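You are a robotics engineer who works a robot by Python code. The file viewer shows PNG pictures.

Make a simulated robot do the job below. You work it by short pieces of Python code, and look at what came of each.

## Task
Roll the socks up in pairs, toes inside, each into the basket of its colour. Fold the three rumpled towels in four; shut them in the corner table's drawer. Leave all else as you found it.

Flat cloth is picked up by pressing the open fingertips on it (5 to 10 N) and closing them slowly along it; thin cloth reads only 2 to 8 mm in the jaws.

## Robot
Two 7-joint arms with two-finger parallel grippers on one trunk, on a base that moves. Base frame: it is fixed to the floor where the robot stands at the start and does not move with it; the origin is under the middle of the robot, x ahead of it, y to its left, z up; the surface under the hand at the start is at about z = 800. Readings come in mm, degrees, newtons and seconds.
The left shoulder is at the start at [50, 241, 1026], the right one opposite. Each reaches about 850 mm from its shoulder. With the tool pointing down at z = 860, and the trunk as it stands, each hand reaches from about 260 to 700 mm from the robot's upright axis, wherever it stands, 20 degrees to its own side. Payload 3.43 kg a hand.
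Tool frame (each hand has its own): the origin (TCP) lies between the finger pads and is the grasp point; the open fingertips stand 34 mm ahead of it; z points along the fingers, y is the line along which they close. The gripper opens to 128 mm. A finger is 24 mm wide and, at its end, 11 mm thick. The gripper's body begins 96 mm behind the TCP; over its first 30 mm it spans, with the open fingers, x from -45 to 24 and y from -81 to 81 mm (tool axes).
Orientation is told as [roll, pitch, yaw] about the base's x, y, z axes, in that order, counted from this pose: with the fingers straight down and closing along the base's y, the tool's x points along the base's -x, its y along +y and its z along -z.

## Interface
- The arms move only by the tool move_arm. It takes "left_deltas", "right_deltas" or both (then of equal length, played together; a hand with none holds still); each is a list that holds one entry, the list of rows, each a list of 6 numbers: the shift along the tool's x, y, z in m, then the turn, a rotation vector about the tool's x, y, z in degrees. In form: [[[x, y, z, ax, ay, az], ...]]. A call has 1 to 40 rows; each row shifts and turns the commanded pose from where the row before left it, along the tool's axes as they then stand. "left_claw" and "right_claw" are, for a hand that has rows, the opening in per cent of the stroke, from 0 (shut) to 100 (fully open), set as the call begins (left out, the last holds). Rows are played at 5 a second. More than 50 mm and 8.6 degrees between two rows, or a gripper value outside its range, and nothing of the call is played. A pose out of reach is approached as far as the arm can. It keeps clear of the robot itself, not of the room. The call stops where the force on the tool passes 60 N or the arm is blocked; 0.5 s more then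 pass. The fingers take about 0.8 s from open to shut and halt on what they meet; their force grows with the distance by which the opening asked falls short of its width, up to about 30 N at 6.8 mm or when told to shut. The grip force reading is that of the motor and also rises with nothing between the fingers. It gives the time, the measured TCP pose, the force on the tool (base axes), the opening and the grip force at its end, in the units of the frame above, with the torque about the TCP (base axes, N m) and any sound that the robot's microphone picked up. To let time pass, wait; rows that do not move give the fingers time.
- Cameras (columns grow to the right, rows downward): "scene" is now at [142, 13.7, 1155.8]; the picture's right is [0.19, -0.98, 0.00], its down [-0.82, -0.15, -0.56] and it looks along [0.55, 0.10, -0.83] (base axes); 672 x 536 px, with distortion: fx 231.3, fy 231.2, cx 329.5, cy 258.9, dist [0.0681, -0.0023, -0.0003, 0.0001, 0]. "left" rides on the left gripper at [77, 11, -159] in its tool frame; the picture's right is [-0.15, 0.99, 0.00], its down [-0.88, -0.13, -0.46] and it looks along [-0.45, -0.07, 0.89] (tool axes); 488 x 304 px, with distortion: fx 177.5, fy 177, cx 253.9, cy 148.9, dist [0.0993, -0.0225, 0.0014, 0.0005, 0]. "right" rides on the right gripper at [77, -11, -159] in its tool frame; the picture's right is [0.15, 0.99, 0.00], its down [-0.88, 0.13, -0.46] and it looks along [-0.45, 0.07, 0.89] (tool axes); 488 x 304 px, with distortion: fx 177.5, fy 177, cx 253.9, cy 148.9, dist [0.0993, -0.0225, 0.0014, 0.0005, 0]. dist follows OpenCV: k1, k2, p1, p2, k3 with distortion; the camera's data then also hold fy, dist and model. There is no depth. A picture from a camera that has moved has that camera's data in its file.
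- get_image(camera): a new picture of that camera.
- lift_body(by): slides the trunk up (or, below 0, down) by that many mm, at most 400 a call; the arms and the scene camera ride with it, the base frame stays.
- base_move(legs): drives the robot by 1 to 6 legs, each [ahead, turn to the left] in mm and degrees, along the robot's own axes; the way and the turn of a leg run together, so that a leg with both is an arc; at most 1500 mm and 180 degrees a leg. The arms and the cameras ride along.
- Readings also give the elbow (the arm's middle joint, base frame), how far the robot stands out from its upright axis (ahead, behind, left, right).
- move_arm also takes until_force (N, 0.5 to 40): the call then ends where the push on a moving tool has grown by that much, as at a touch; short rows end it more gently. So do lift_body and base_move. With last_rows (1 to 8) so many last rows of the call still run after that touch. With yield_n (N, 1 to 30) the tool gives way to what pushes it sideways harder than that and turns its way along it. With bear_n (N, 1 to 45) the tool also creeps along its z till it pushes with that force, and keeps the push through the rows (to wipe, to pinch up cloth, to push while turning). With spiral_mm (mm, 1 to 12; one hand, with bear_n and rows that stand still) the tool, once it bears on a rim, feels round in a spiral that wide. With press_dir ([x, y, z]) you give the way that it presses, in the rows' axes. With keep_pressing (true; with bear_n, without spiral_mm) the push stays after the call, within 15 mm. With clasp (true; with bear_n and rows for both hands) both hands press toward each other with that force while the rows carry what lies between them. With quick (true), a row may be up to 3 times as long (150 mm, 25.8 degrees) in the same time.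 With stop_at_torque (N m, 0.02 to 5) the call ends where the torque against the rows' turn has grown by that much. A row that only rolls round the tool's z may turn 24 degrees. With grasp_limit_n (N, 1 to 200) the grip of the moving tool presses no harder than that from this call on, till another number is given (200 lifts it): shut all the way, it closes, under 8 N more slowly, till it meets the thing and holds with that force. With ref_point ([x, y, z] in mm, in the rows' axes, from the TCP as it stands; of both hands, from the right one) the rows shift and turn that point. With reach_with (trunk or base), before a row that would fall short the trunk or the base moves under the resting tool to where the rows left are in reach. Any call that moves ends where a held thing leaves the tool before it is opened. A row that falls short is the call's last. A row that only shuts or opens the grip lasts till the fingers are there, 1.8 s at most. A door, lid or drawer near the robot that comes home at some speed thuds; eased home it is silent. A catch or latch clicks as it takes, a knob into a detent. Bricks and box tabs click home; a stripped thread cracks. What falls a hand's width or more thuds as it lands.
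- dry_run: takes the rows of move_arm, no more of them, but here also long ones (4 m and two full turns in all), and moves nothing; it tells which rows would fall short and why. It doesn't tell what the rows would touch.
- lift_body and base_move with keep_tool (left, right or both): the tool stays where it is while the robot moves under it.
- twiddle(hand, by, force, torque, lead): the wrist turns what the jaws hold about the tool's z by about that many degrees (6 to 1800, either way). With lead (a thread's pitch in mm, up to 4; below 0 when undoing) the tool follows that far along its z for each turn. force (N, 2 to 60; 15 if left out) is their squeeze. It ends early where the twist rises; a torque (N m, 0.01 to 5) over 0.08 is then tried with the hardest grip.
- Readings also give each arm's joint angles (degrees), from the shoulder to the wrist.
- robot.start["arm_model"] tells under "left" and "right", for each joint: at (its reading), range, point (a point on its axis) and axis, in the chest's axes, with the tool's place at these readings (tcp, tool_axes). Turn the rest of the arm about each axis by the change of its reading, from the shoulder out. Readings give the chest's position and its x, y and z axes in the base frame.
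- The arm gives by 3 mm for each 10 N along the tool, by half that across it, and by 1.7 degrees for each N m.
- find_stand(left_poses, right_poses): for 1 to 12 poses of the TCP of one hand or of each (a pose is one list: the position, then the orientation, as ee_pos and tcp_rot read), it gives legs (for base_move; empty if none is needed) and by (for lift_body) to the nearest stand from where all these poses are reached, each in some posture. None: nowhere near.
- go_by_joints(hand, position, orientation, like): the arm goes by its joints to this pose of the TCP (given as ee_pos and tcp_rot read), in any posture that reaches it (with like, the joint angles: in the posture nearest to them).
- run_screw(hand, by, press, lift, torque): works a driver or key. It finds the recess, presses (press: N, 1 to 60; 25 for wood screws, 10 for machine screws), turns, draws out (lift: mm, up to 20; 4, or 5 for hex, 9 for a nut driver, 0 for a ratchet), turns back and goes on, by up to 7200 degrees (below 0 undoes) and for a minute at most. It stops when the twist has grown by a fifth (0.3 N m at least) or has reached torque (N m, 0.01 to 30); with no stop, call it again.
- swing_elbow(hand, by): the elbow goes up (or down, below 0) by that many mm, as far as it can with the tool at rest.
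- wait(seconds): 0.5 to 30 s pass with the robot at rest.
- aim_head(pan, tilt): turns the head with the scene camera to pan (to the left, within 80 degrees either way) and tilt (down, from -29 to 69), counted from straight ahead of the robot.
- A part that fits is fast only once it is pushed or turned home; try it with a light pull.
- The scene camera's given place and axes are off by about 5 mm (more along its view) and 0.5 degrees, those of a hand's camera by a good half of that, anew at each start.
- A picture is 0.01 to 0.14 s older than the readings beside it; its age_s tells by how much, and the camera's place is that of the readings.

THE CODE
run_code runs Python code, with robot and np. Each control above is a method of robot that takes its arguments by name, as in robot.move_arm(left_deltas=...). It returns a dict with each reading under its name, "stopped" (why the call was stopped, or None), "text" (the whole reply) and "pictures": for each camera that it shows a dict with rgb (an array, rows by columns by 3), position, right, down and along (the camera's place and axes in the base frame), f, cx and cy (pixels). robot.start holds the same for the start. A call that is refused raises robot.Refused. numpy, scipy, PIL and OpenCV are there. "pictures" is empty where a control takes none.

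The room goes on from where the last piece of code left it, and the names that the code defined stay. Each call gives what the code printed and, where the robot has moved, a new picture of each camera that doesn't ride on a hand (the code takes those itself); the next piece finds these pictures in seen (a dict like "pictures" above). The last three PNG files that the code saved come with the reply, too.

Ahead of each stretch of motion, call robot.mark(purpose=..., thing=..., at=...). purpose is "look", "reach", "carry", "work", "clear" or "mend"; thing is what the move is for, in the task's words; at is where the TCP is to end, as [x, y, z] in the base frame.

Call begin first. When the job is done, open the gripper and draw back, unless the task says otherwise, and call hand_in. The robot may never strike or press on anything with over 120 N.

Request:
begin()

```text
The code runs in /workdir/runs/start0.
time_s: 0.0
left_ee_pos: [401.0, 347.0, 935.7]
left_tcp_rot: [-0.1, -0.1, 0.0]
left_contact_force: [0.0, 0.0, 0.0]
left_moment: [0.0, 0.0, 0.0]
left_opening: 128.0
left_grip_force: 0.0
left_joint angles: [-20.7, 126.6, 27.7, 107.2, 123.3, -82.4, 30.5]
left_elbow: [135.0, 485.0, 1200.0]
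right_ee_pos: [440.0, -2.7, 843.1]
right_tcp_rot: [0.1, 0.0, 0.0]
right_contact_force: [0.0, 0.0, 0.0]
right_moment: [0.0, 0.0, 0.0]
right_opening: 128.0
right_grip_force: 0.0
right_joint angles: [102.5, 12.7, -96.0, 90.0, -77.8, 86.8, -103.6]
right_elbow: [350.0, -290.0, 1091.0]
trunk travel left (down, up): [-198.0, 203.0]
robot x, y, heading: [-1.4, 5.5, -0.2]
stands out: [480.0, 280.0, 560.0, 350.0]
chest position: [-0.0, -0.0, 1026.4]
chest axes: [[1.0, 0.0, 0.0], [0.0, 1.0, 0.0], [0.0, 0.0, 1.0]]
head pan, tilt: [10.7, 56.1]
at 0 s; pictures: scene
```

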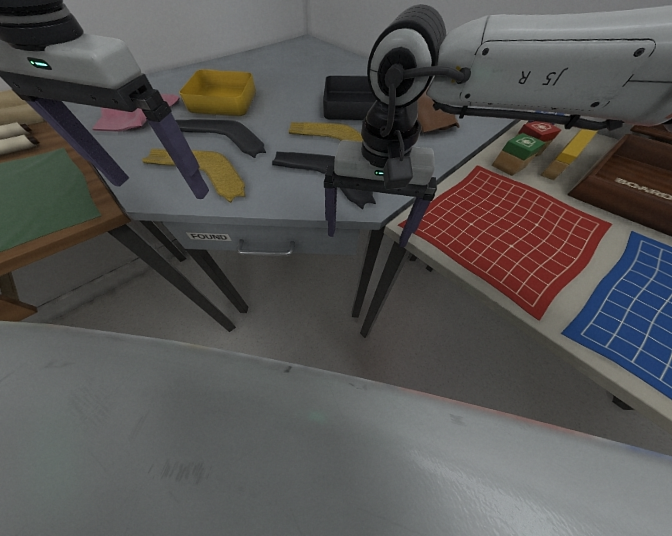

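```python
import numpy as np, cv2, os, json
from PIL import Image
print(os.getcwd())
st=robot.start
for k,v in st.items():
    if k not in('pictures','text'): print(k, v)
for k,p in st['pictures'].items():
    print(k,{a:b for a,b in p.items() if a!='rgb'})
def save(p,name,s=2):
    im=p['rgb'] if isinstance(p,dict) else p
    im=cv2.resize(np.ascontiguousarray(im),None,fx=s,fy=s,interpolation=cv2.INTER_CUBIC)
    Image.fromarray(im).save(name)
P={}
for c in ['scene','left','right']:
    r=robot.get_image(camera=c)
    P[c]=r['pictures'][c]
    print(c,{a:b for a,b in P[c].items() if a!='rgb'})
    save(P[c],c+'0.png',2 if c=='scene' else 2.5)
print([m for m in dir(robot) if not m.startswith('_')])
```

```text
/workdir/runs/start0
stopped None
time_s 0.0
left_ee_pos [401.0, 347.0, 935.7]
left_tcp_rot [-0.1, -0.1, 0.0]
left_contact_force [0.0, 0.0, 0.0]
left_moment [0.0, 0.0, 0.0]
left_opening 128.0
left_grip_force 0.0
left_joint angles [-20.7, 126.6, 27.7, 107.2, 123.3, -82.4, 30.5]
left_elbow [135.0, 485.0, 1200.0]
right_ee_pos [440.0, -2.7, 843.1]
right_tcp_rot [0.1, 0.0, 0.0]
right_contact_force [0.0, 0.0, 0.0]
right_moment [0.0, 0.0, 0.0]
right_opening 128.0
right_grip_force 0.0
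right_joint angles [102.5, 12.7, -96.0, 90.0, -77.8, 86.8, -103.6]
right_elbow [350.0, -290.0, 1091.0]
trunk travel left (down, up) [-198.0, 203.0]
robot x, y, heading [-1.4, 5.5, -0.2]
stands out [480.0, 280.0, 560.0, 350.0]
chest position [-0.0, -0.0, 1026.4]
chest axes [[1.0, 0.0, 0.0], [0.0, 1.0, 0.0], [0.0, 0.0, 1.0]]
head pan, tilt [10.7, 56.1]
arm_model {'left': {'at': [-20.74, 126.59, 27.74, 107.21, 123.27, -82.4, 30.48], 'range': [[-66.0, 170.0], [-23.0, 147.0], [-147.0, 147.0], [2.0, 144.0], [-164.0, 164.0], [-115.0, 115.0], [-172.0, 172.0]], 'point': [[50.0, 176.8, 0.0], [50.0, 241.2, 0.0], [69.6, 315.8, 51.8], [134.6, 484.5, 173.5], [226.4, 450.0, 171.9], [400.7, 347.4, 145.2], [400.8, 347.3, 90.2]], 'axis': [[0.0, -1.0, 0.0], [0.9352, 0.0, -0.3541], [-0.2111, -0.803, -0.5574], [0.1836, 0.5275, -0.8295], [-0.8546, 0.5026, 0.1305], [-0.5068, -0.862, 0.001], [-0.0011, 0.0018, 1.0]], 'slides': [False, False, False, False, False, False, False], 'tcp': [401.0, 347.0, -90.8], 'tool_axes': [[-1.0, -0.0005, -0.0011], [-0.0005, 1.0, -0.0018], [0.0011, -0.0018, -1.0]]}, 'right': {'at': [102.54, 12.66, -95.97, 89.95, -77.77, 86.84, -103.64], 'range': [[-66.0, 170.0], [-23.0, 147.0], [-147.0, 147.0], [2.0, 144.0], [-164.0, 164.0], [-115.0, 115.0], [-172.0, 172.0]], 'point': [[50.0, -176.7, 0.0], [50.0, -241.1, 0.0], [138.6, -261.5, 19.7], [350.0, -289.7, 64.6], [391.7, -200.9, 63.6], [439.8, -3.0, 52.6], [439.9, -3.0, -2.4]], 'axis': [[0.0, -1.0, 0.0], [0.2171, 0.0, -0.9761], [0.9524, -0.2192, 0.2118], [-0.1937, 0.1014, 0.9758], [0.2361, 0.9702, -0.054], [-0.9716, 0.2365, -0.0003], [0.0006, 0.0011, -1.0]], 'slides': [False, False, False, False, False, False, False], 'tcp': [440.0, -2.7, -183.4], 'tool_axes': [[-1.0, 0.0007, -0.0006], [0.0007, 1.0, 0.0011], [0.0006, 0.0011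, -1.0]]}}
scene {'position': array([ 142. ,   13.7, 1155.8]), 'right': array([ 0.1864, -0.9825,  0.    ]), 'down': array([-0.8157, -0.1548, -0.5574]), 'along': array([ 0.5476,  0.1039, -0.8303]), 'f': 231.3, 'cx': 329.5, 'cy': 258.9, 'fy': 231.2, 'dist': array([ 0.0681, -0.0023, -0.0003,  0.0001,  0.    ]), 'model': 'radial', 'age_s': 0.098}
right {'position': array([ 363.1,  -14.5, 1002.2]), 'right': array([-0.1457,  0.9893,  0.0018]), 'down': array([0.8799, 0.1288, 0.4573]), 'along': array([ 0.4522,  0.0682, -0.8893]), 'f': 177.5, 'cx': 253.9, 'cy': 148.9, 'fy': 177.0, 'dist': array([ 0.0993, -0.0225,  0.0014,  0.0005,  0.    ]), 'model': 'radial', 'age_s': 0.096}
left {'position': array([ 323.1,  358.6, 1094.9]), 'right': array([ 1.459e-01,  9.893e-01, -6.000e-04]), 'down': array([ 0.8796, -0.1294,  0.4577]), 'along': array([ 0.4527, -0.0673, -0.8891]), 'f': 177.5, 'cx': 253.9, 'cy': 148.9, 'fy': 177.0, 'dist': array([ 0.0993, -0.0225,  0.0014,  0.0005,  0.    ]), 'model': 'radial', 'age_s': 0.108}
scene {'position': array([ 142. ,   13.7, 1155.8]), 'right': array([ 0.1864, -0.9825,  0.    ]), 'down': array([-0.8157, -0.1548, -0.5574]), 'along': array([ 0.5476,  0.1039, -0.8303]), 'f': 231.3, 'cx': 329.5, 'cy': 258.9, 'fy': 231.2, 'dist': array([ 0.0681, -0.0023, -0.0003,  0.0001,  0.    ]), 'model': 'radial', 'age_s': 0.098}
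left {'position': array([ 323.1,  358.6, 1094.9]), 'right': array([ 1.459e-01,  9.893e-01, -6.000e-04]), 'down': array([ 0.8796, -0.1294,  0.4577]), 'along': array([ 0.4527, -0.0673, -0.8891]), 'f': 177.5, 'cx': 253.9, 'cy': 148.9, 'fy': 177.0, 'dist': array([ 0.0993, -0.0225,  0.0014,  0.0005,  0.    ]), 'model': 'radial', 'age_s': 0.108}
right {'position': array([ 363.1,  -14.5, 1002.2]), 'right': array([-0.1457,  0.9893,  0.0018]), 'down': array([0.8799, 0.1288, 0.4573]), 'along': array([ 0.4522,  0.0682, -0.8893]), 'f': 177.5, 'cx': 253.9, 'cy': 148.9, 'fy': 177.0, 'dist': array([ 0.0993, -0.0225,  0.0014,  0.0005,  0.    ]), 'model': 'radial', 'age_s': 0.096}
['Refused', 'start']
at 0 s; pictures: scene0.png, left0.png, right0.png
```

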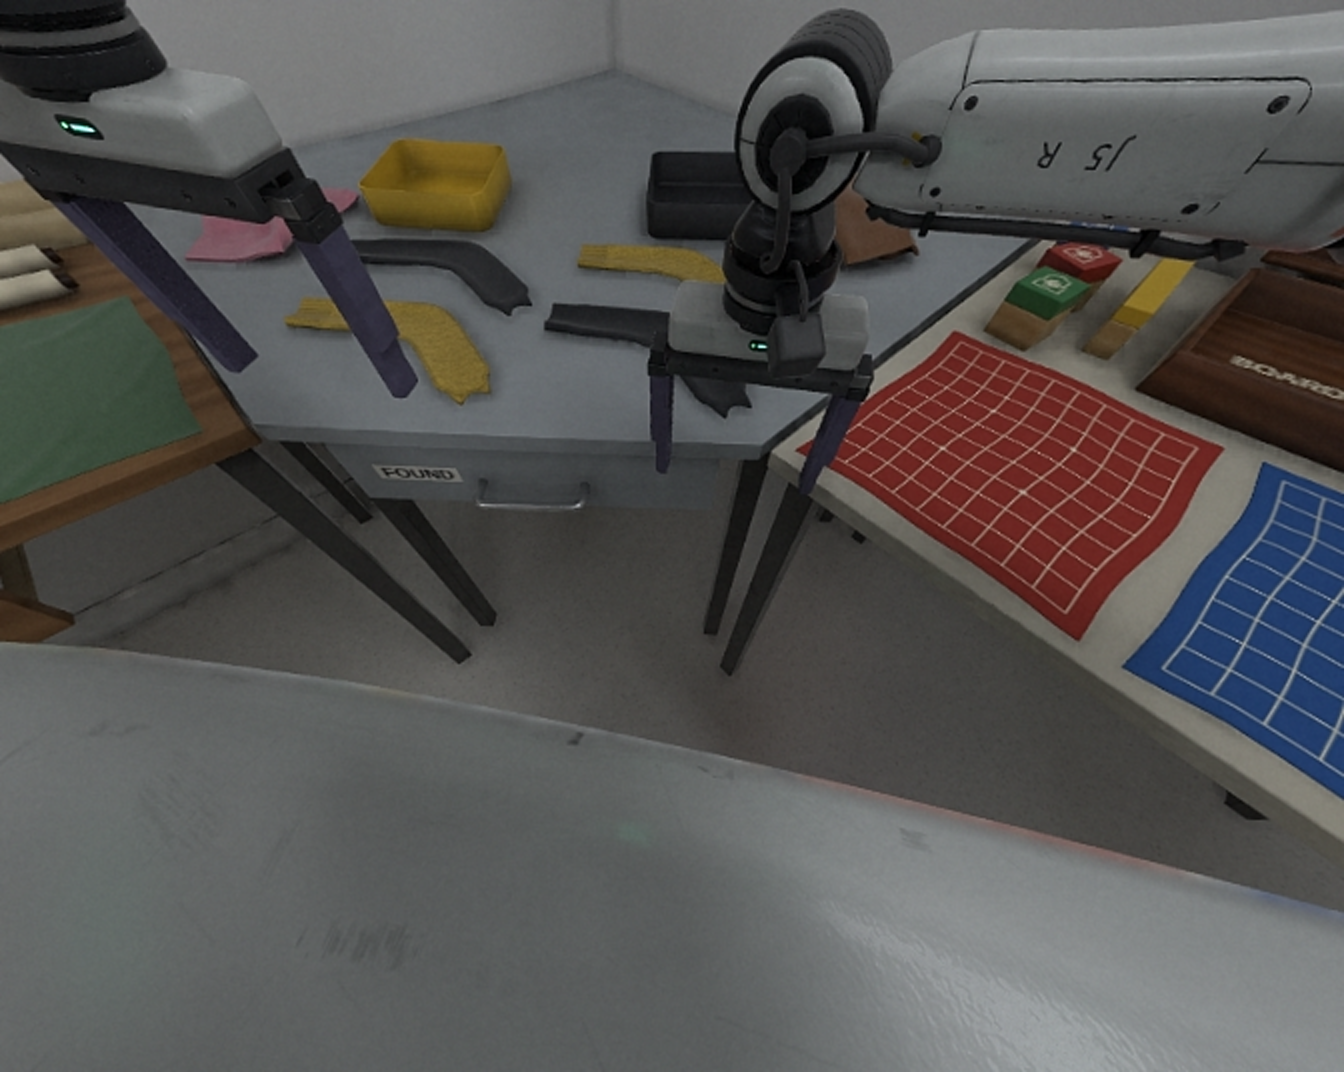

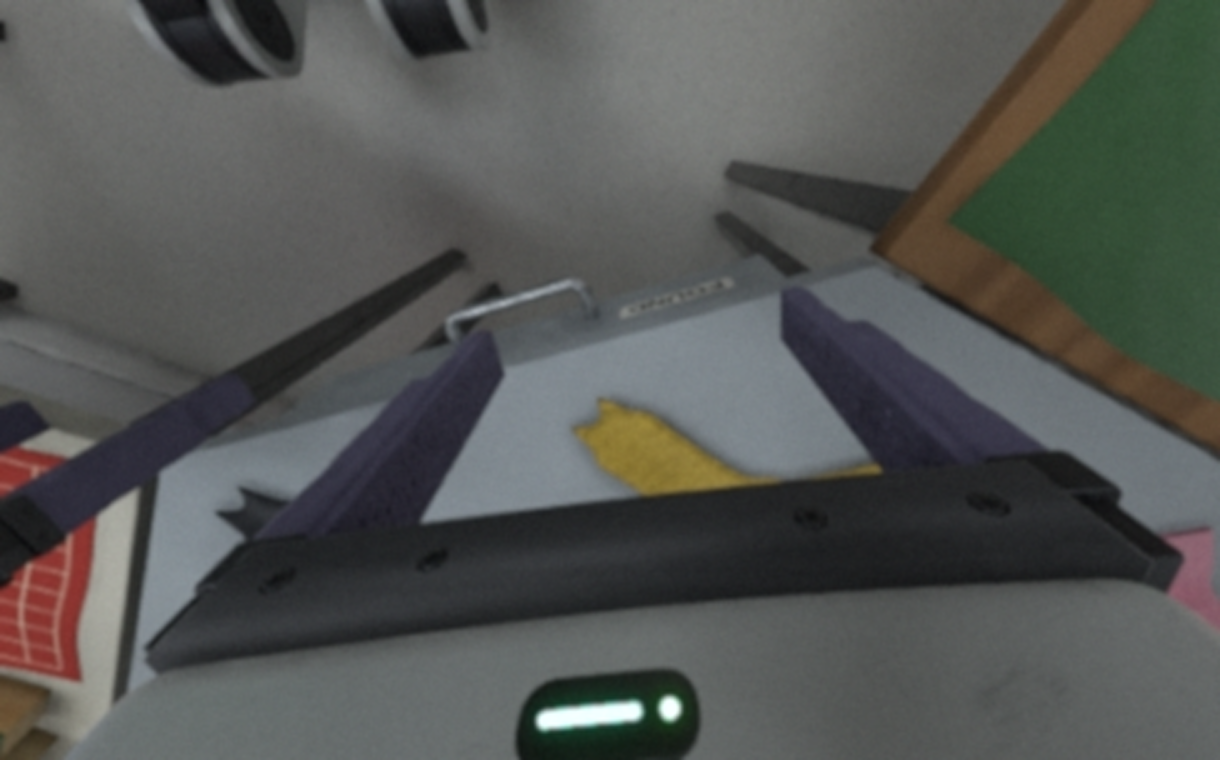

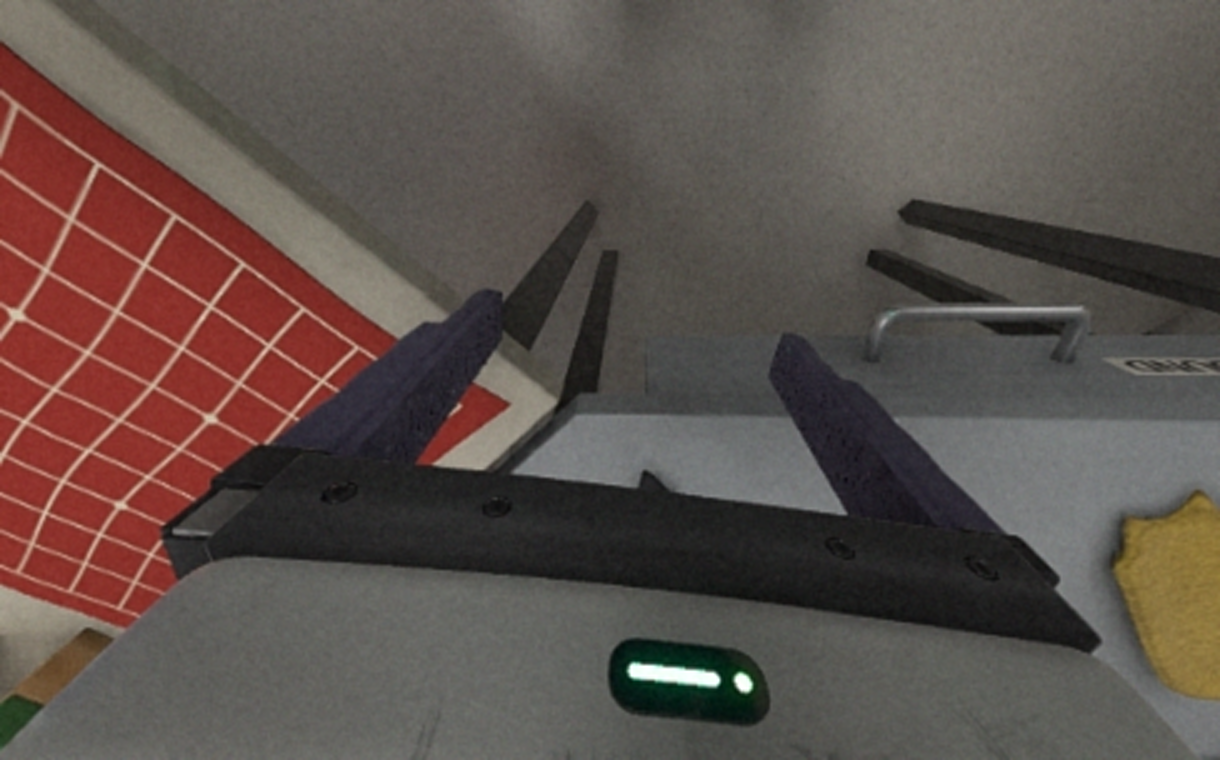

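```python
from scipy.spatial.transform import Rotation as Rot
def proj(p,X):
    X=np.asarray(X,float); d=X-p['position']
    z=d@p['along']; x=(d@p['right'])/z; y=(d@p['down'])/z
    k1,k2,p1,p2,k3=p['dist']; r2=x*x+y*y; f=1+k1*r2+k2*r2*r2+k3*r2**3
    xd=x*f+2*p1*x*y+p2*(r2+2*x*x); yd=y*f+p1*(r2+2*y*y)+2*p2*x*y
    u=p['f']*xd+p['cx']; v=p['fy']*yd+p['cy']
    bad=(z<=1)|(r2>6)
    return np.stack([np.where(bad,-1e4,u),np.where(bad,-1e4,v)],-1)
def ray(p,u,v):
    K=np.array([[p['f'],0,p['cx']],[0,p['fy'],p['cy']],[0,0,1]])
    n=cv2.undistortPointsIter(np.array([[[u,v]]],float),K,np.array(p['dist'],float),None,None,(3,100,1e-9))[0,0]
    d=p['along']+n[0]*p['right']+n[1]*p['down']; return d/np.linalg.norm(d)
def hit(p,u,v,z=800):
    d=ray(p,u,v); return p['position']+d*(z-p['position'][2])/d[2]
def tri(*obs):
    A=np.zeros((3,3));b=np.zeros(3);L=[]
    for p,u,v in obs:
        d=ray(p,u,v);M=np.eye(3)-np.outer(d,d);A+=M;b+=M@p['position'];L.append((M,p['position']))
    X=np.linalg.solve(A,b); return X,[round(float(np.linalg.norm(M@(X-o))),1) for M,o in L]
def top(p,x0,x1,y0,y1,z=800,s=1.5,name=None,grid=50,gain=1.0):
    H=int((x1-x0)*s);W=int((y1-y0)*s)
    xs=x1-np.arange(H)/s; ys=y1-np.arange(W)/s
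    X,Y=np.meshgrid(xs,ys,indexing='ij')
    uv=proj(p,np.stack([X,Y,np.full_like(X,z)],-1)).astype(np.float32)
    im=cv2.remap(np.ascontiguousarray(p['rgb']),uv[...,0],uv[...,1],cv2.INTER_CUBIC)
    if gain!=1: im=np.clip(im.astype(float)*gain,0,255).astype(np.uint8)
    if grid:
        ov=im.copy()
        for x in range(int(np.ceil(x0/grid))*grid,int(x1)+1,grid):
            r=int(round((x1-x)*s));cv2.line(ov,(0,r),(W,r),(0,255,255),1)
        for y in range(int(np.ceil(y0/grid))*grid,int(y1)+1,grid):
            c=int(round((y1-y)*s));cv2.line(ov,(c,0),(c,H),(0,255,255),1)
        im=cv2.addWeighted(ov,.25,im,.75,0)
        for x in range(int(np.ceil(x0/grid))*grid,int(x1)+1,grid):
            r=int(round((x1-x)*s));cv2.putText(im,str(x),(2,r-2),0,.4,(255,255,255),1)
        for y in range(int(np.ceil(y0/grid))*grid,int(y1)+1,grid):
            c=int(round((y1-y)*s));cv2.putText(im,str(y),(c+2,12),0,.4,(255,255,255),1)
    if name: Image.fromarray(im).save(name)
    return im
def pic(c='scene'): return robot.get_image(camera=c)['pictures'][c]
robot.mark(purpose='look',thing='towels on the left table',at=[401,347,936])
r=robot.aim_head(pan=60,tilt=42); PL=pic(); save(PL,'L.png')
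robot.mark(purpose='look',thing='towels on the right table',at=[440,-3,843])
r=robot.aim_head(pan=-55,tilt=42); PR=pic(); save(PR,'R.png')
top(P['scene'],100,1300,-700,900,s=0.9,name='top0.png')
print(r['text'])
```

```text
time_s: 3.9
left_ee_pos: [401.0, 347.0, 935.7]
left_tcp_rot: [-0.1, -0.1, 0.0]
left_contact_force: [0.0, 0.0, 0.0]
left_moment: [0.0, 0.01, 0.0]
left_opening: 128.0
left_grip_force: 0.0
left_joint angles: [-20.7, 126.6, 27.7, 107.2, 123.3, -82.4, 30.5]
left_elbow: [135.0, 485.0, 1200.0]
right_ee_pos: [440.0, -2.7, 843.1]
right_tcp_rot: [0.1, 0.0, 0.0]
right_contact_force: [0.0, -0.1, 0.0]
right_moment: [0.02, 0.0, 0.0]
right_opening: 128.0
right_grip_force: 0.1
right_joint angles: [102.5, 12.7, -96.0, 90.0, -77.8, 86.8, -103.6]
right_elbow: [350.0, -290.0, 1091.0]
trunk travel left (down, up): [-198.0, 203.0]
robot x, y, heading: [-1.4, 5.5, -0.2]
stands out: [480.0, 280.0, 560.0, 350.0]
chest position: [-0.0, -0.0, 1026.4]
chest axes: [[1.0, 0.0, 0.0], [0.0, 1.0, 0.0], [0.0, 0.0, 1.0]]
head pan, tilt: [-54.9, 42.0]
at 4 s; pictures: scene, L.png, R.png, top0.png
```

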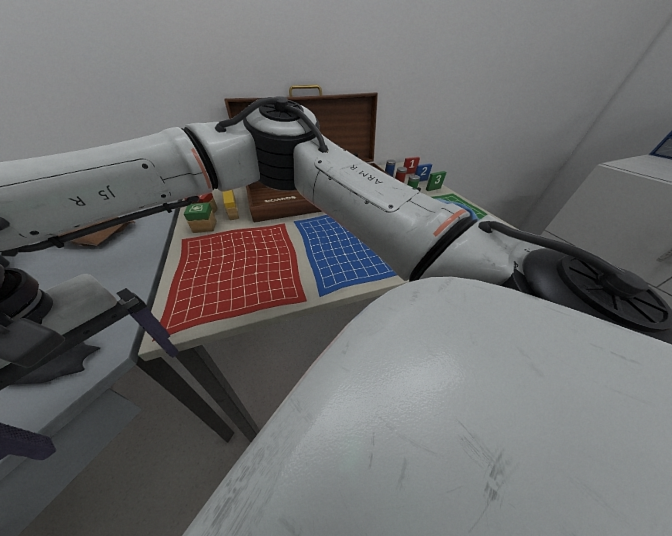

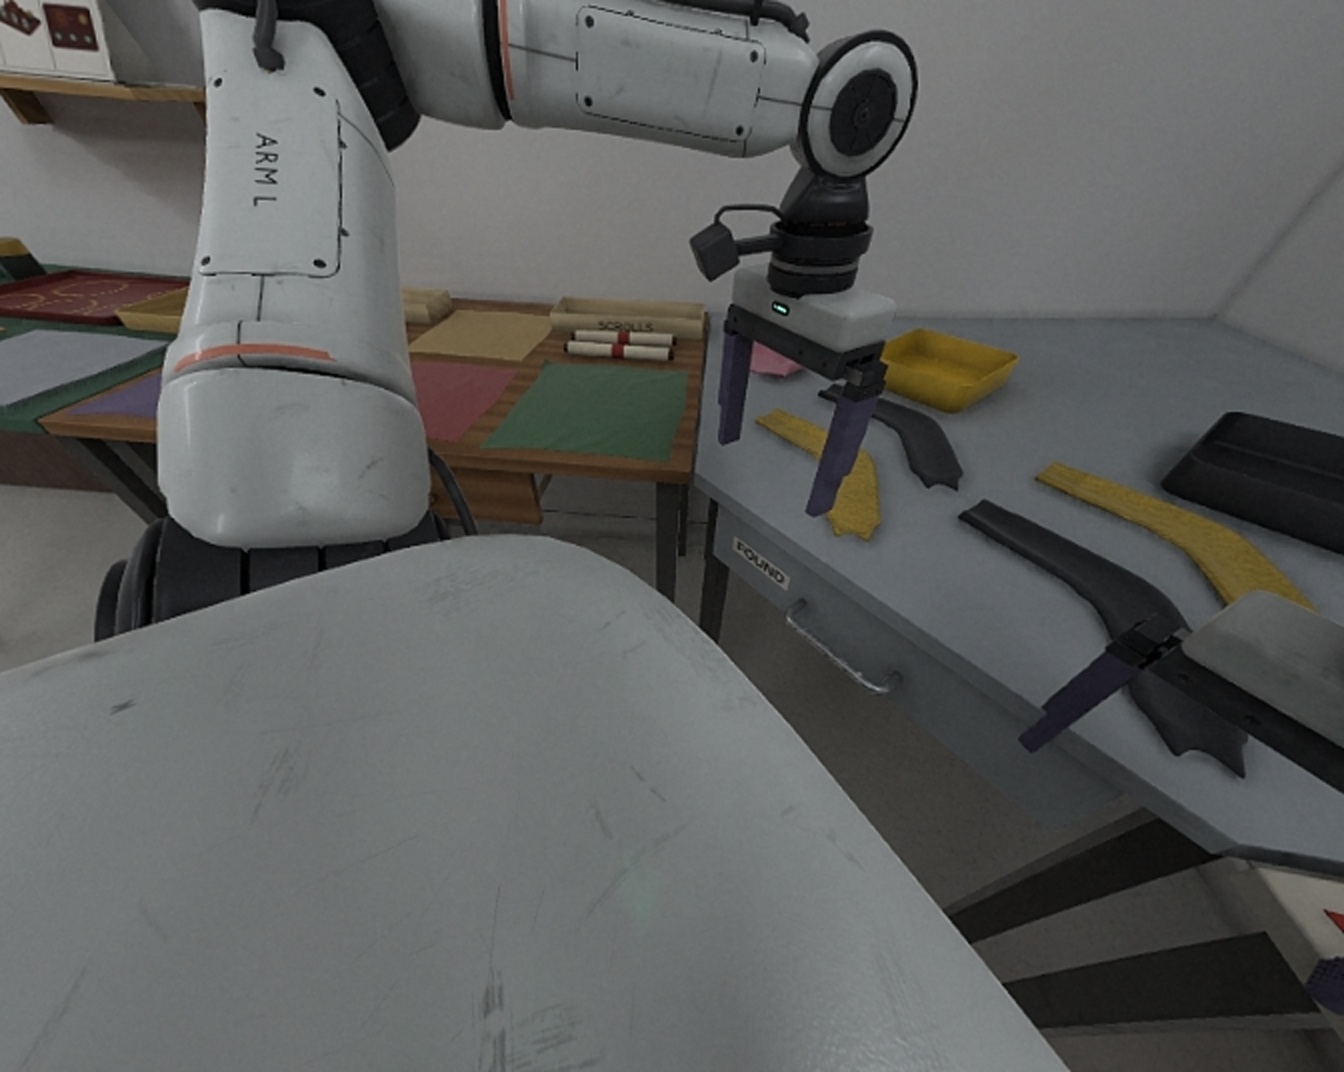

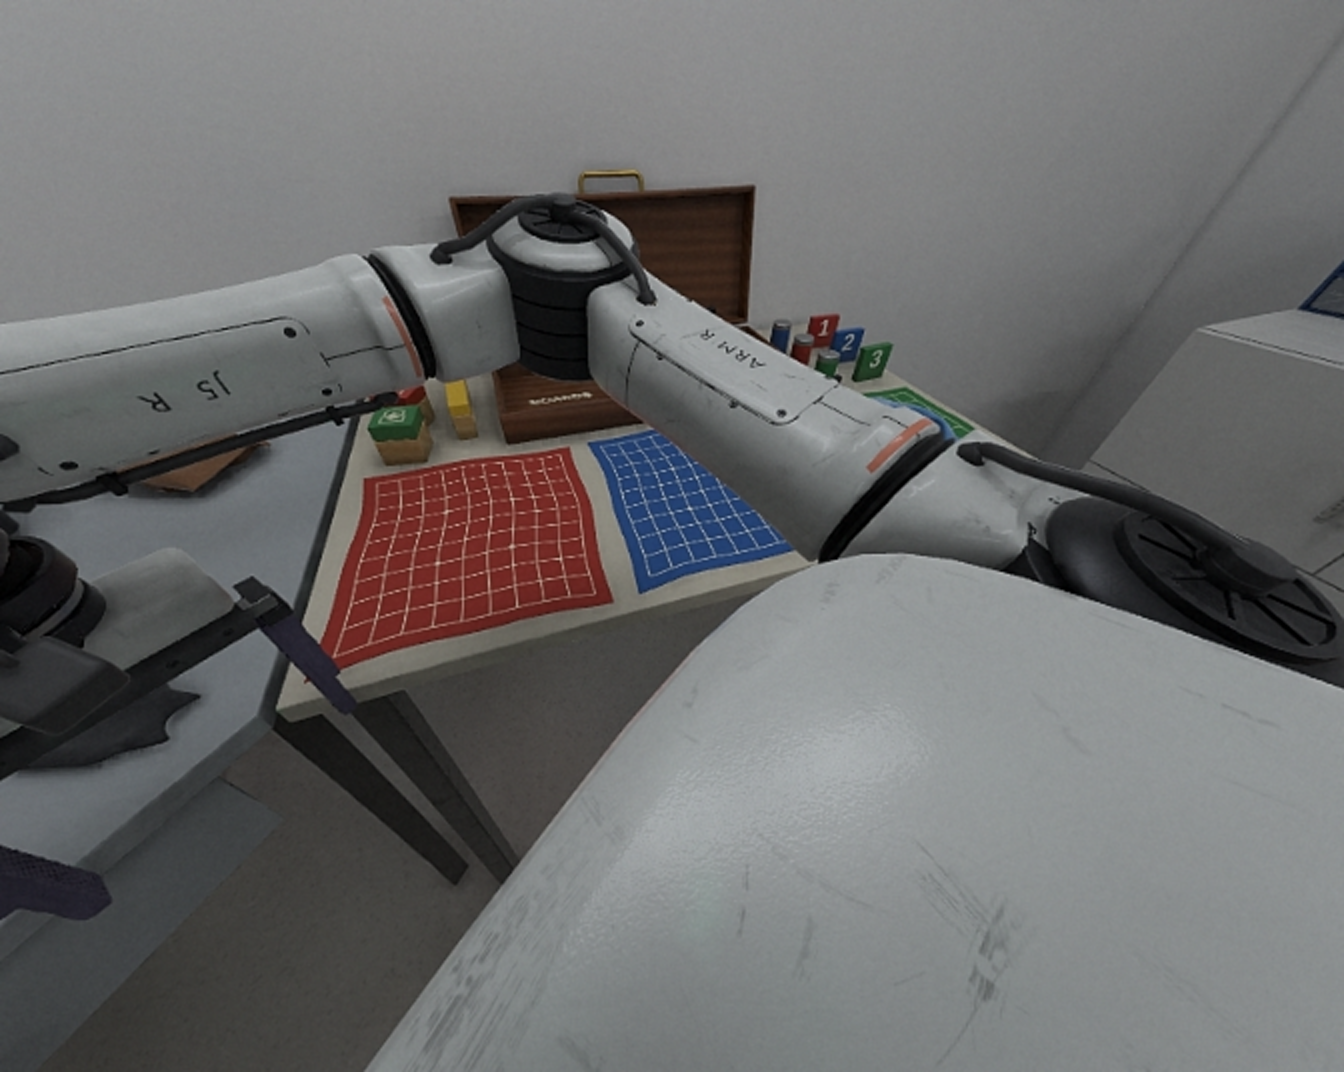

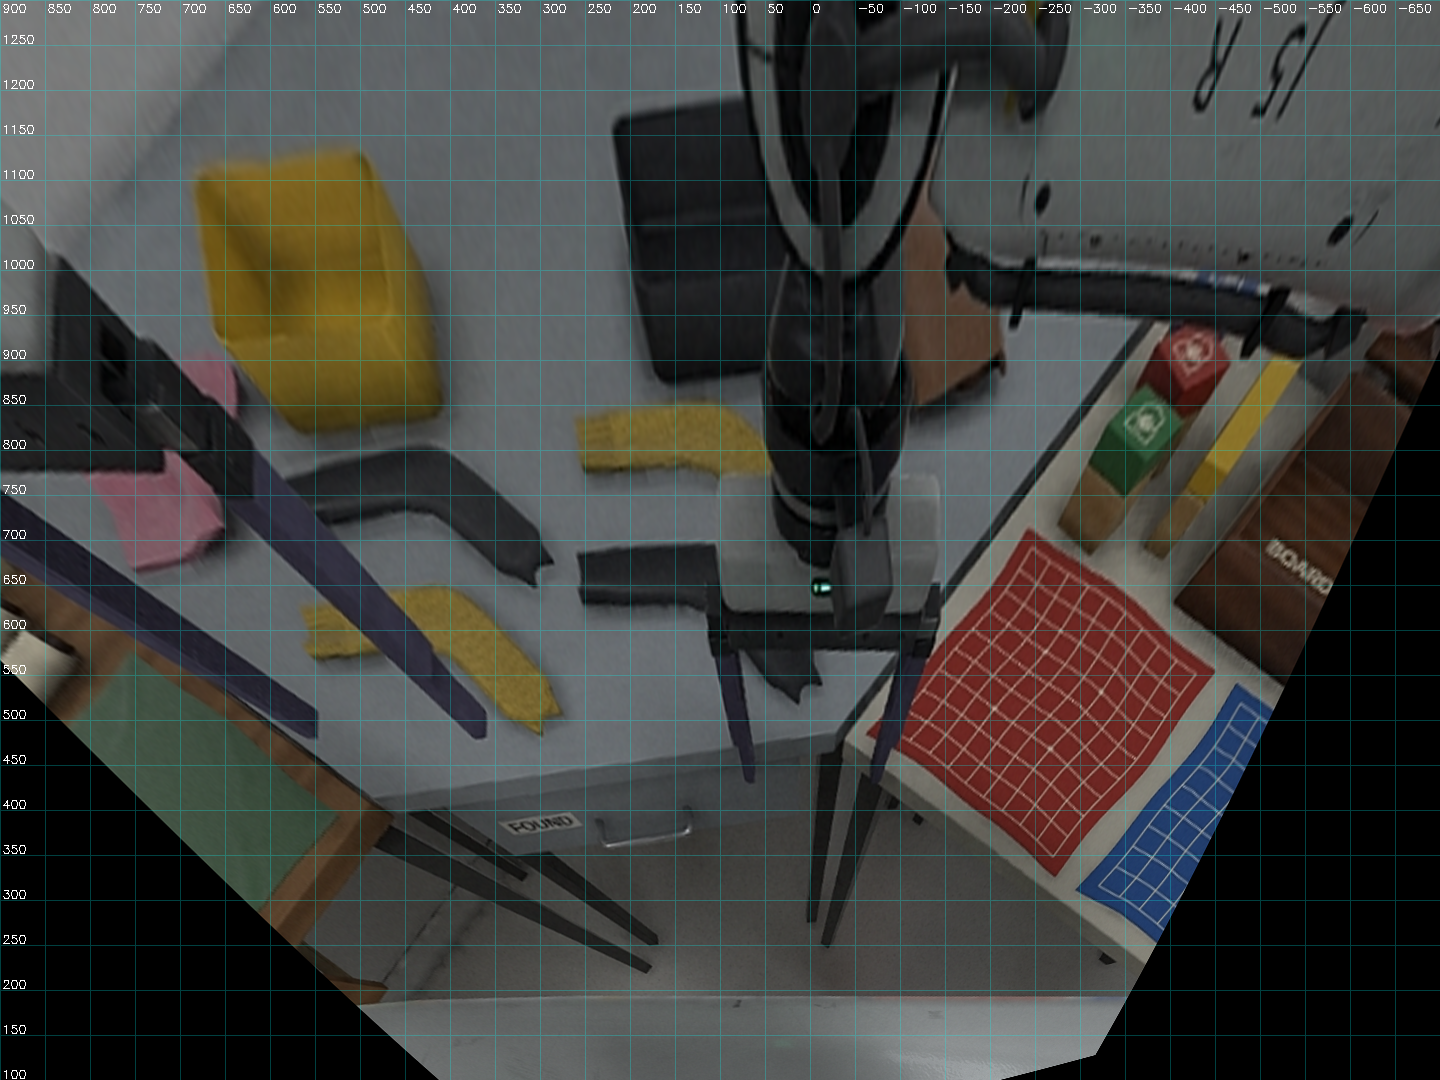

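```python
def crop(p,u0,u1,v0,v1,s=5,name=None,gain=1.0):
    im=p['rgb'][v0:v1,u0:u1]
    im=cv2.resize(np.ascontiguousarray(im),None,fx=s,fy=s,interpolation=cv2.INTER_CUBIC)
    if gain!=1: im=np.clip(im.astype(float)*gain,0,255).astype(np.uint8)
    if name: Image.fromarray(im).save(name)
    return im
crop(PL,0,400,100,280,s=4,name='a.png',gain=1.3)
top(PL,-900,900,200,1700,s=0.7,name='b.png',grid=100)
crop(P['scene'],60,520,30,240,s=3,name='c.png',gain=1.3)
for uv in [(88,10),(110,30),(172,8),(175,22)]:
    print(hit(P['left'],*uv,z=80).round())
# table height by triangulation
print(tri((P['scene'],231,201),(P['left'],243,160),(P['right'],480,196)))
print(tri((P['scene'],363,208.5),(P['left'],96,195),(P['right'],258,188.5),(PL,622,388)))
print('handle',tri((P['scene'],240,252),(P['left'],231,113.5),(P['right'],433,124.5),(PL,396,309)),tri((P['scene'],291,253),(P['left'],180,128),(P['right'],353,126),(PL,440,345)))
print('legs',[hit(P['scene'],u/2,v/2,0).round() for u,v in[(463,660),(489,624),(711,633),(727,673)]])
```

```text
[  66. -328.   80.]
[ 142. -275.   80.]
[99. 28. 80.]
[146.  23.  80.]
(array([494.32971343, 309.32587512, 795.68075866]), [6.1, 2.8, 4.4])
(array([524.59955717,   8.87563587, 805.52441242]), [8.4, 3.9, 6.5, 14.1])
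handle (array([425.4465786 , 290.09305324, 702.12302748]), [5.8, 1.7, 4.7, 0.5]) (array([443.59332024, 169.97011533, 702.48391224]), [5.7, 1.8, 2.8, 5.3])
legs [array([401., 553.,   0.]), array([498., 528.,   0.]), array([579., -39.,   0.]), array([487., -90.,   0.])]
at 4 s; pictures: a.png, b.png, c.png
```

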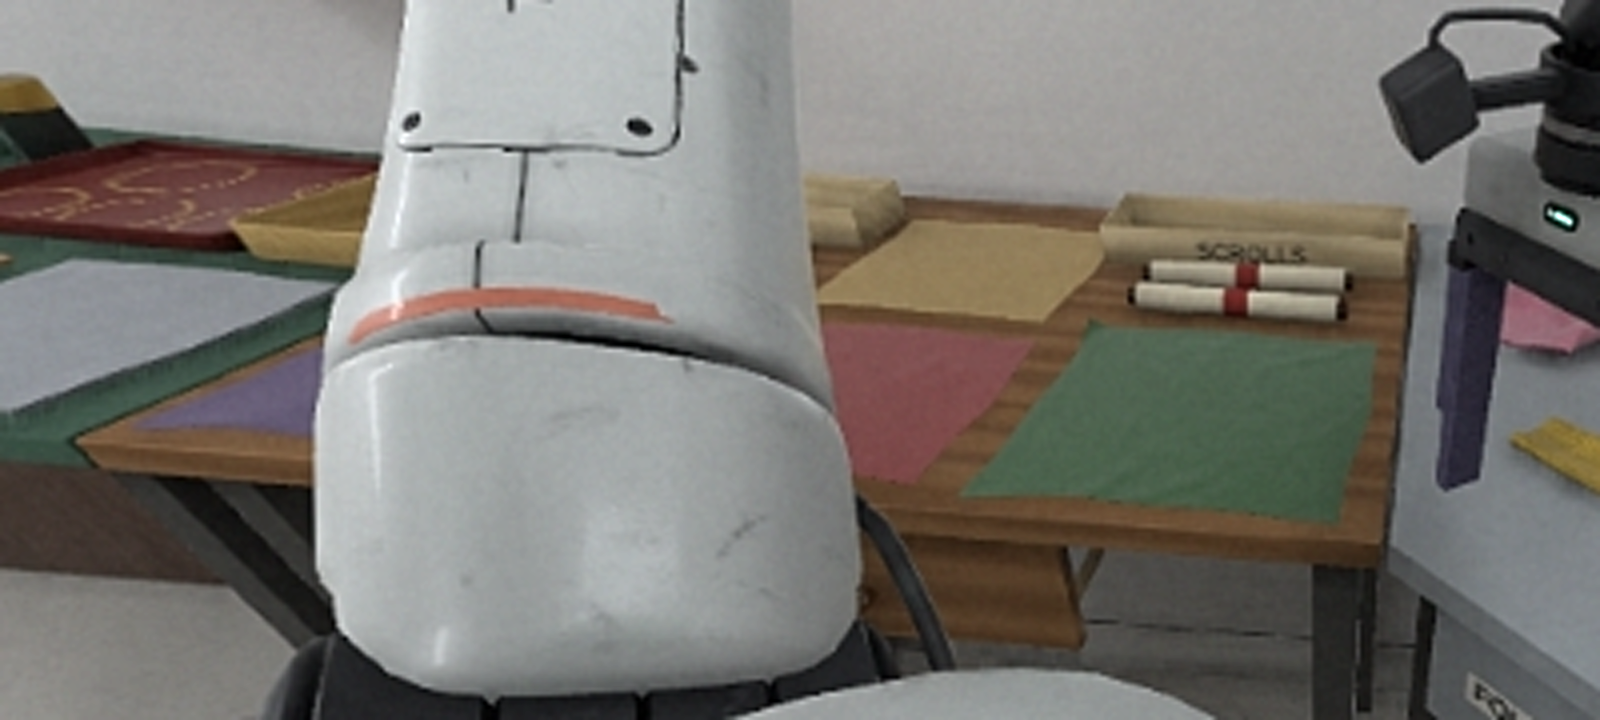

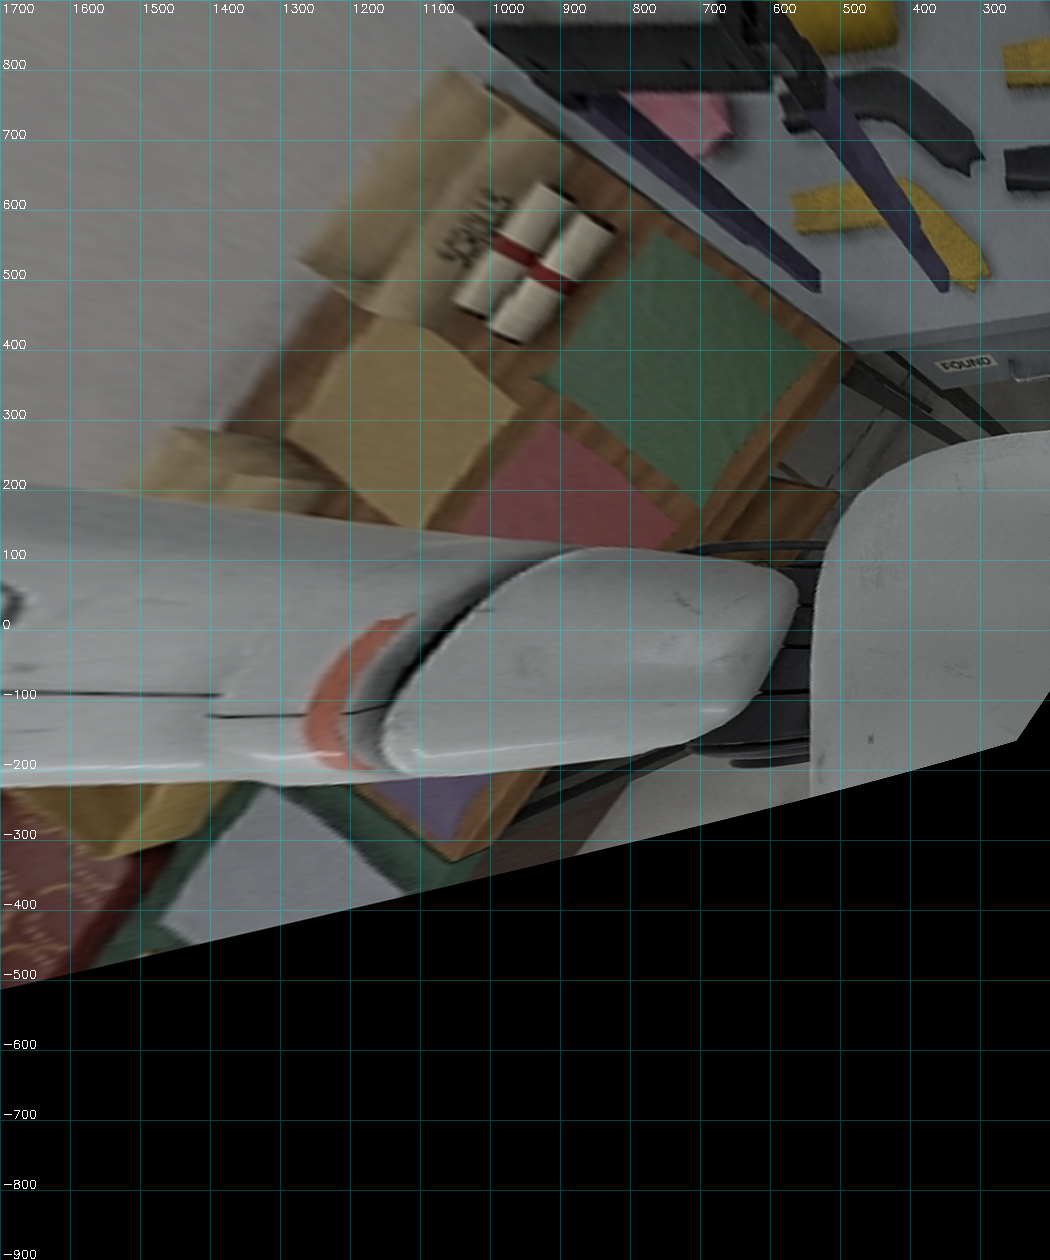

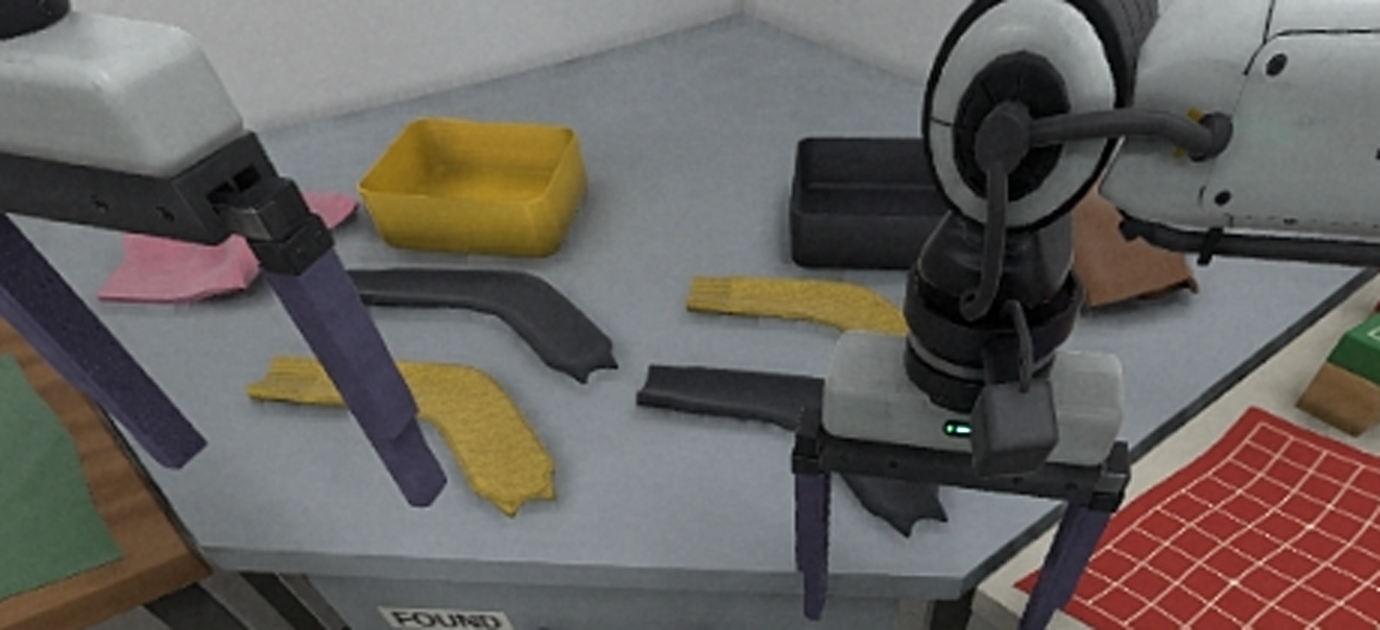

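```python
from scipy.spatial.transform import Slerp
R0=np.diag([-1.,1,-1])
def RM(rpy): return Rot.from_euler('xyz',rpy,degrees=True).as_matrix()@R0
def RPY(R): return Rot.from_matrix(R@R0.T).as_euler('xyz',degrees=True)
def rv(ax,deg):
    ax=np.array(ax,float); return Rot.from_rotvec(ax/np.linalg.norm(ax)*np.radians(deg)).as_matrix()
S={'r':r}
def upd(r):
    S['r']=r; return r
def pose(h):
    r=S['r']; return np.array(r[h+'_ee_pos'],float),RM(r[h+'_tcp_rot'])
def brief(r=None,hs=('left','right')):
    r=r or S['r']
    print('t',r['time_s'],'stopped',r['stopped'])
    for h in hs:
        print(' ',h,r[h+'_ee_pos'],r[h+'_tcp_rot'],'F',r[h+'_contact_force'],'open',r[h+'_opening'],'g',r[h+'_grip_force'],'q',r[h+'_joint angles'],'elb',r[h+'_elbow'])
    known=('left_','right_','time_s','trunk travel','robot x','stands out','chest','head pan')
    ex=[l for l in r['text'].split('\n') if l.strip() and not l.startswith(known)]
    if ex: print('  >>',' | '.join(ex))
def seg(a,b,n):
    sl=Slerp([0,1],Rot.from_matrix([a[1],b[1]]))
    return [(a[0]+(b[0]-a[0])*t,sl(t).as_matrix()) for t in np.arange(1,n+1)/n]
def ang(A,B): return np.degrees(np.linalg.norm(Rot.from_matrix(A.T@B).as_rotvec()))
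def nst(a,b,step=40,rot=8): return max(1,int(np.ceil(max(np.linalg.norm(b[0]-a[0])/step,ang(a[1],b[1])/rot))))
def torows(a,ps):
    rows=[]
    for b in ps:
        rows.append([float(x) for x in list(a[1].T@(b[0]-a[0])/1000)+list(np.degrees(Rot.from_matrix(a[1].T@b[1]).as_rotvec()))]); a=b
    return rows
def W(p,R): return (np.array(p,float),R if np.shape(R)==(3,3) else RM(R))
def plan(left=None,right=None,step=40,rot=8,start=None):
    hs={h:w for h,w in(('left',left),('right',right)) if w}
    cur={h:(start[h] if start and h in start else pose(h)) for h in hs}; st0=dict(cur); ps={h:[] for h in hs}
    n=max(len(w) for w in hs.values())
    for i in range(n):
        tg={h:w[min(i,len(w)-1)] for h,w in hs.items()}
        s=step[i] if np.ndim(step) else step
        k=max(nst(cur[h],tg[h],s,rot) for h in hs)
        for h in hs: ps[h]+=seg(cur[h],tg[h],k); cur[h]=tg[h]
    return {h+'_deltas':[torows(st0[h],ps[h])] for h in hs}
def dry(left=None,right=None,**k):
    d=plan(left,right,**k); r=robot.dry_run(**d); print(r['text']); return r
dry(right=[W([420,-80,920],[0,0,0]),W([400,-350,940],[0,0,0])])
print(robot.find_stand(left_poses=[[900,520,900,0,0,8],[815,255,834,0,0,8],[760,580,834,0,0,8]],right_poses=[[930,90,900,0,0,8],[700,0,834,0,0,8],[660,300,834,0,0,8]])['text'])
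```

```text
every row is in reach
legs: None
by: None
at 4 s; pictures: scene
```

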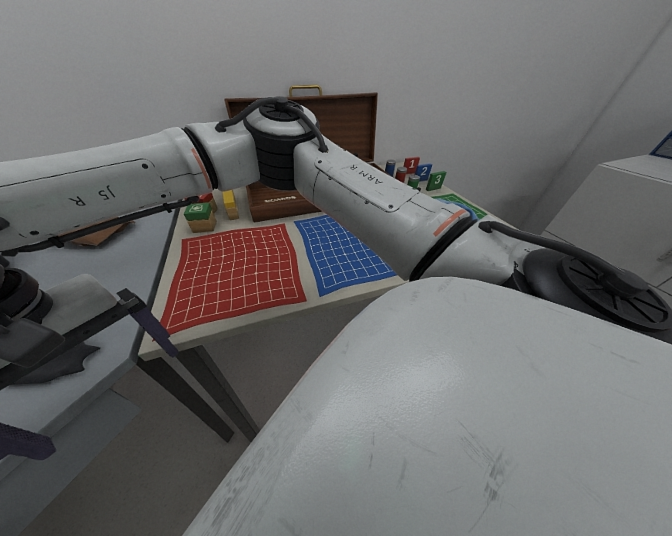

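```python
LOG=[]
def go(left=None,right=None,step=40,rot=8,hold=0,show=True,start=None,**kw):
    d=plan(left,right,step=step,rot=rot,start=start)
    for k in d: d[k][0]+= [[0.]*6]*hold
    n=len(list(d.values())[0][0])
    for i in range(0,n,40):
        r=upd(robot.move_arm(**{k:[v[0][i:i+40]] for k,v in d.items()},**kw))
        if r['stopped']: break
    if show: brief(r,[k[:-7] for k in d])
    return r
robot.mark(purpose='reach',thing='socks (hand up, ready for the drive)',at=[380,-340,950])
r=go(right=[W([425,-50,900],[0,0,0]),W([380,-340,950],[0,0,0])],step=48)
print(r['text'])
robot.mark(purpose='look',thing='socks and towels on the corner table',at=[380,-340,950])
upd(robot.aim_head(pan=5,tilt=40)); p=pic(); P1=p; save(p,'a.png')
top(p,350,1400,-500,1000,s=0.95,name='b.png',gain=1.3)
P1r=pic('right'); save(P1r,'c.png',2)
```

```text
t 6.2 stopped None
  right [379.6, -340.0, 949.7] [0.3, -0.1, 0.0] F [0.0, 0.5, 0.6] open 128.0 g 0.1 q [115.9, 69.4, -90.0, 110.8, -72.0, 108.9, -135.6] elb [165.0, -524.0, 1081.0]
  >> right joints allow a turn about the tool's z of: [310.0, -30.0]
time_s: 6.2
left_ee_pos: [401.0, 347.2, 935.7]
left_tcp_rot: [-0.1, -0.1, 0.0]
left_contact_force: [-0.8, -0.7, -0.4]
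left_moment: [0.27, -0.25, -0.08]
left_opening: 128.0
left_grip_force: 0.1
left_joint angles: [-20.7, 126.6, 27.8, 107.1, 123.4, -82.6, 30.4]
left_elbow: [134.0, 484.0, 1199.0]
right_ee_pos: [379.6, -340.0, 949.7]
right_tcp_rot: [0.3, -0.1, 0.0]
right_contact_force: [0.0, 0.5, 0.6]
right_moment: [-0.19, 0.01, 0.07]
right_opening: 128.0
right_grip_force: 0.1
right_joint angles: [115.9, 69.4, -90.0, 110.8, -72.0, 108.9, -135.6]
right_elbow: [165.0, -524.0, 1081.0]
right joints allow a turn about the tool's z of: [310.0, -30.0]
trunk travel left (down, up): [-198.0, 203.0]
robot x, y, heading: [-1.4, 5.5, -0.2]
stands out: [450.0, 280.0, 560.0, 590.0]
chest position: [0.1, 0.2, 1025.5]
chest axes: [[1.0, 0.0001, -0.0001], [-0.0001, 1.0, -0.0002], [0.0001, 0.0002, 1.0]]
head pan, tilt: [-54.9, 42.0]
at 8 s; pictures: scene, a.png, b.png, c.png
```

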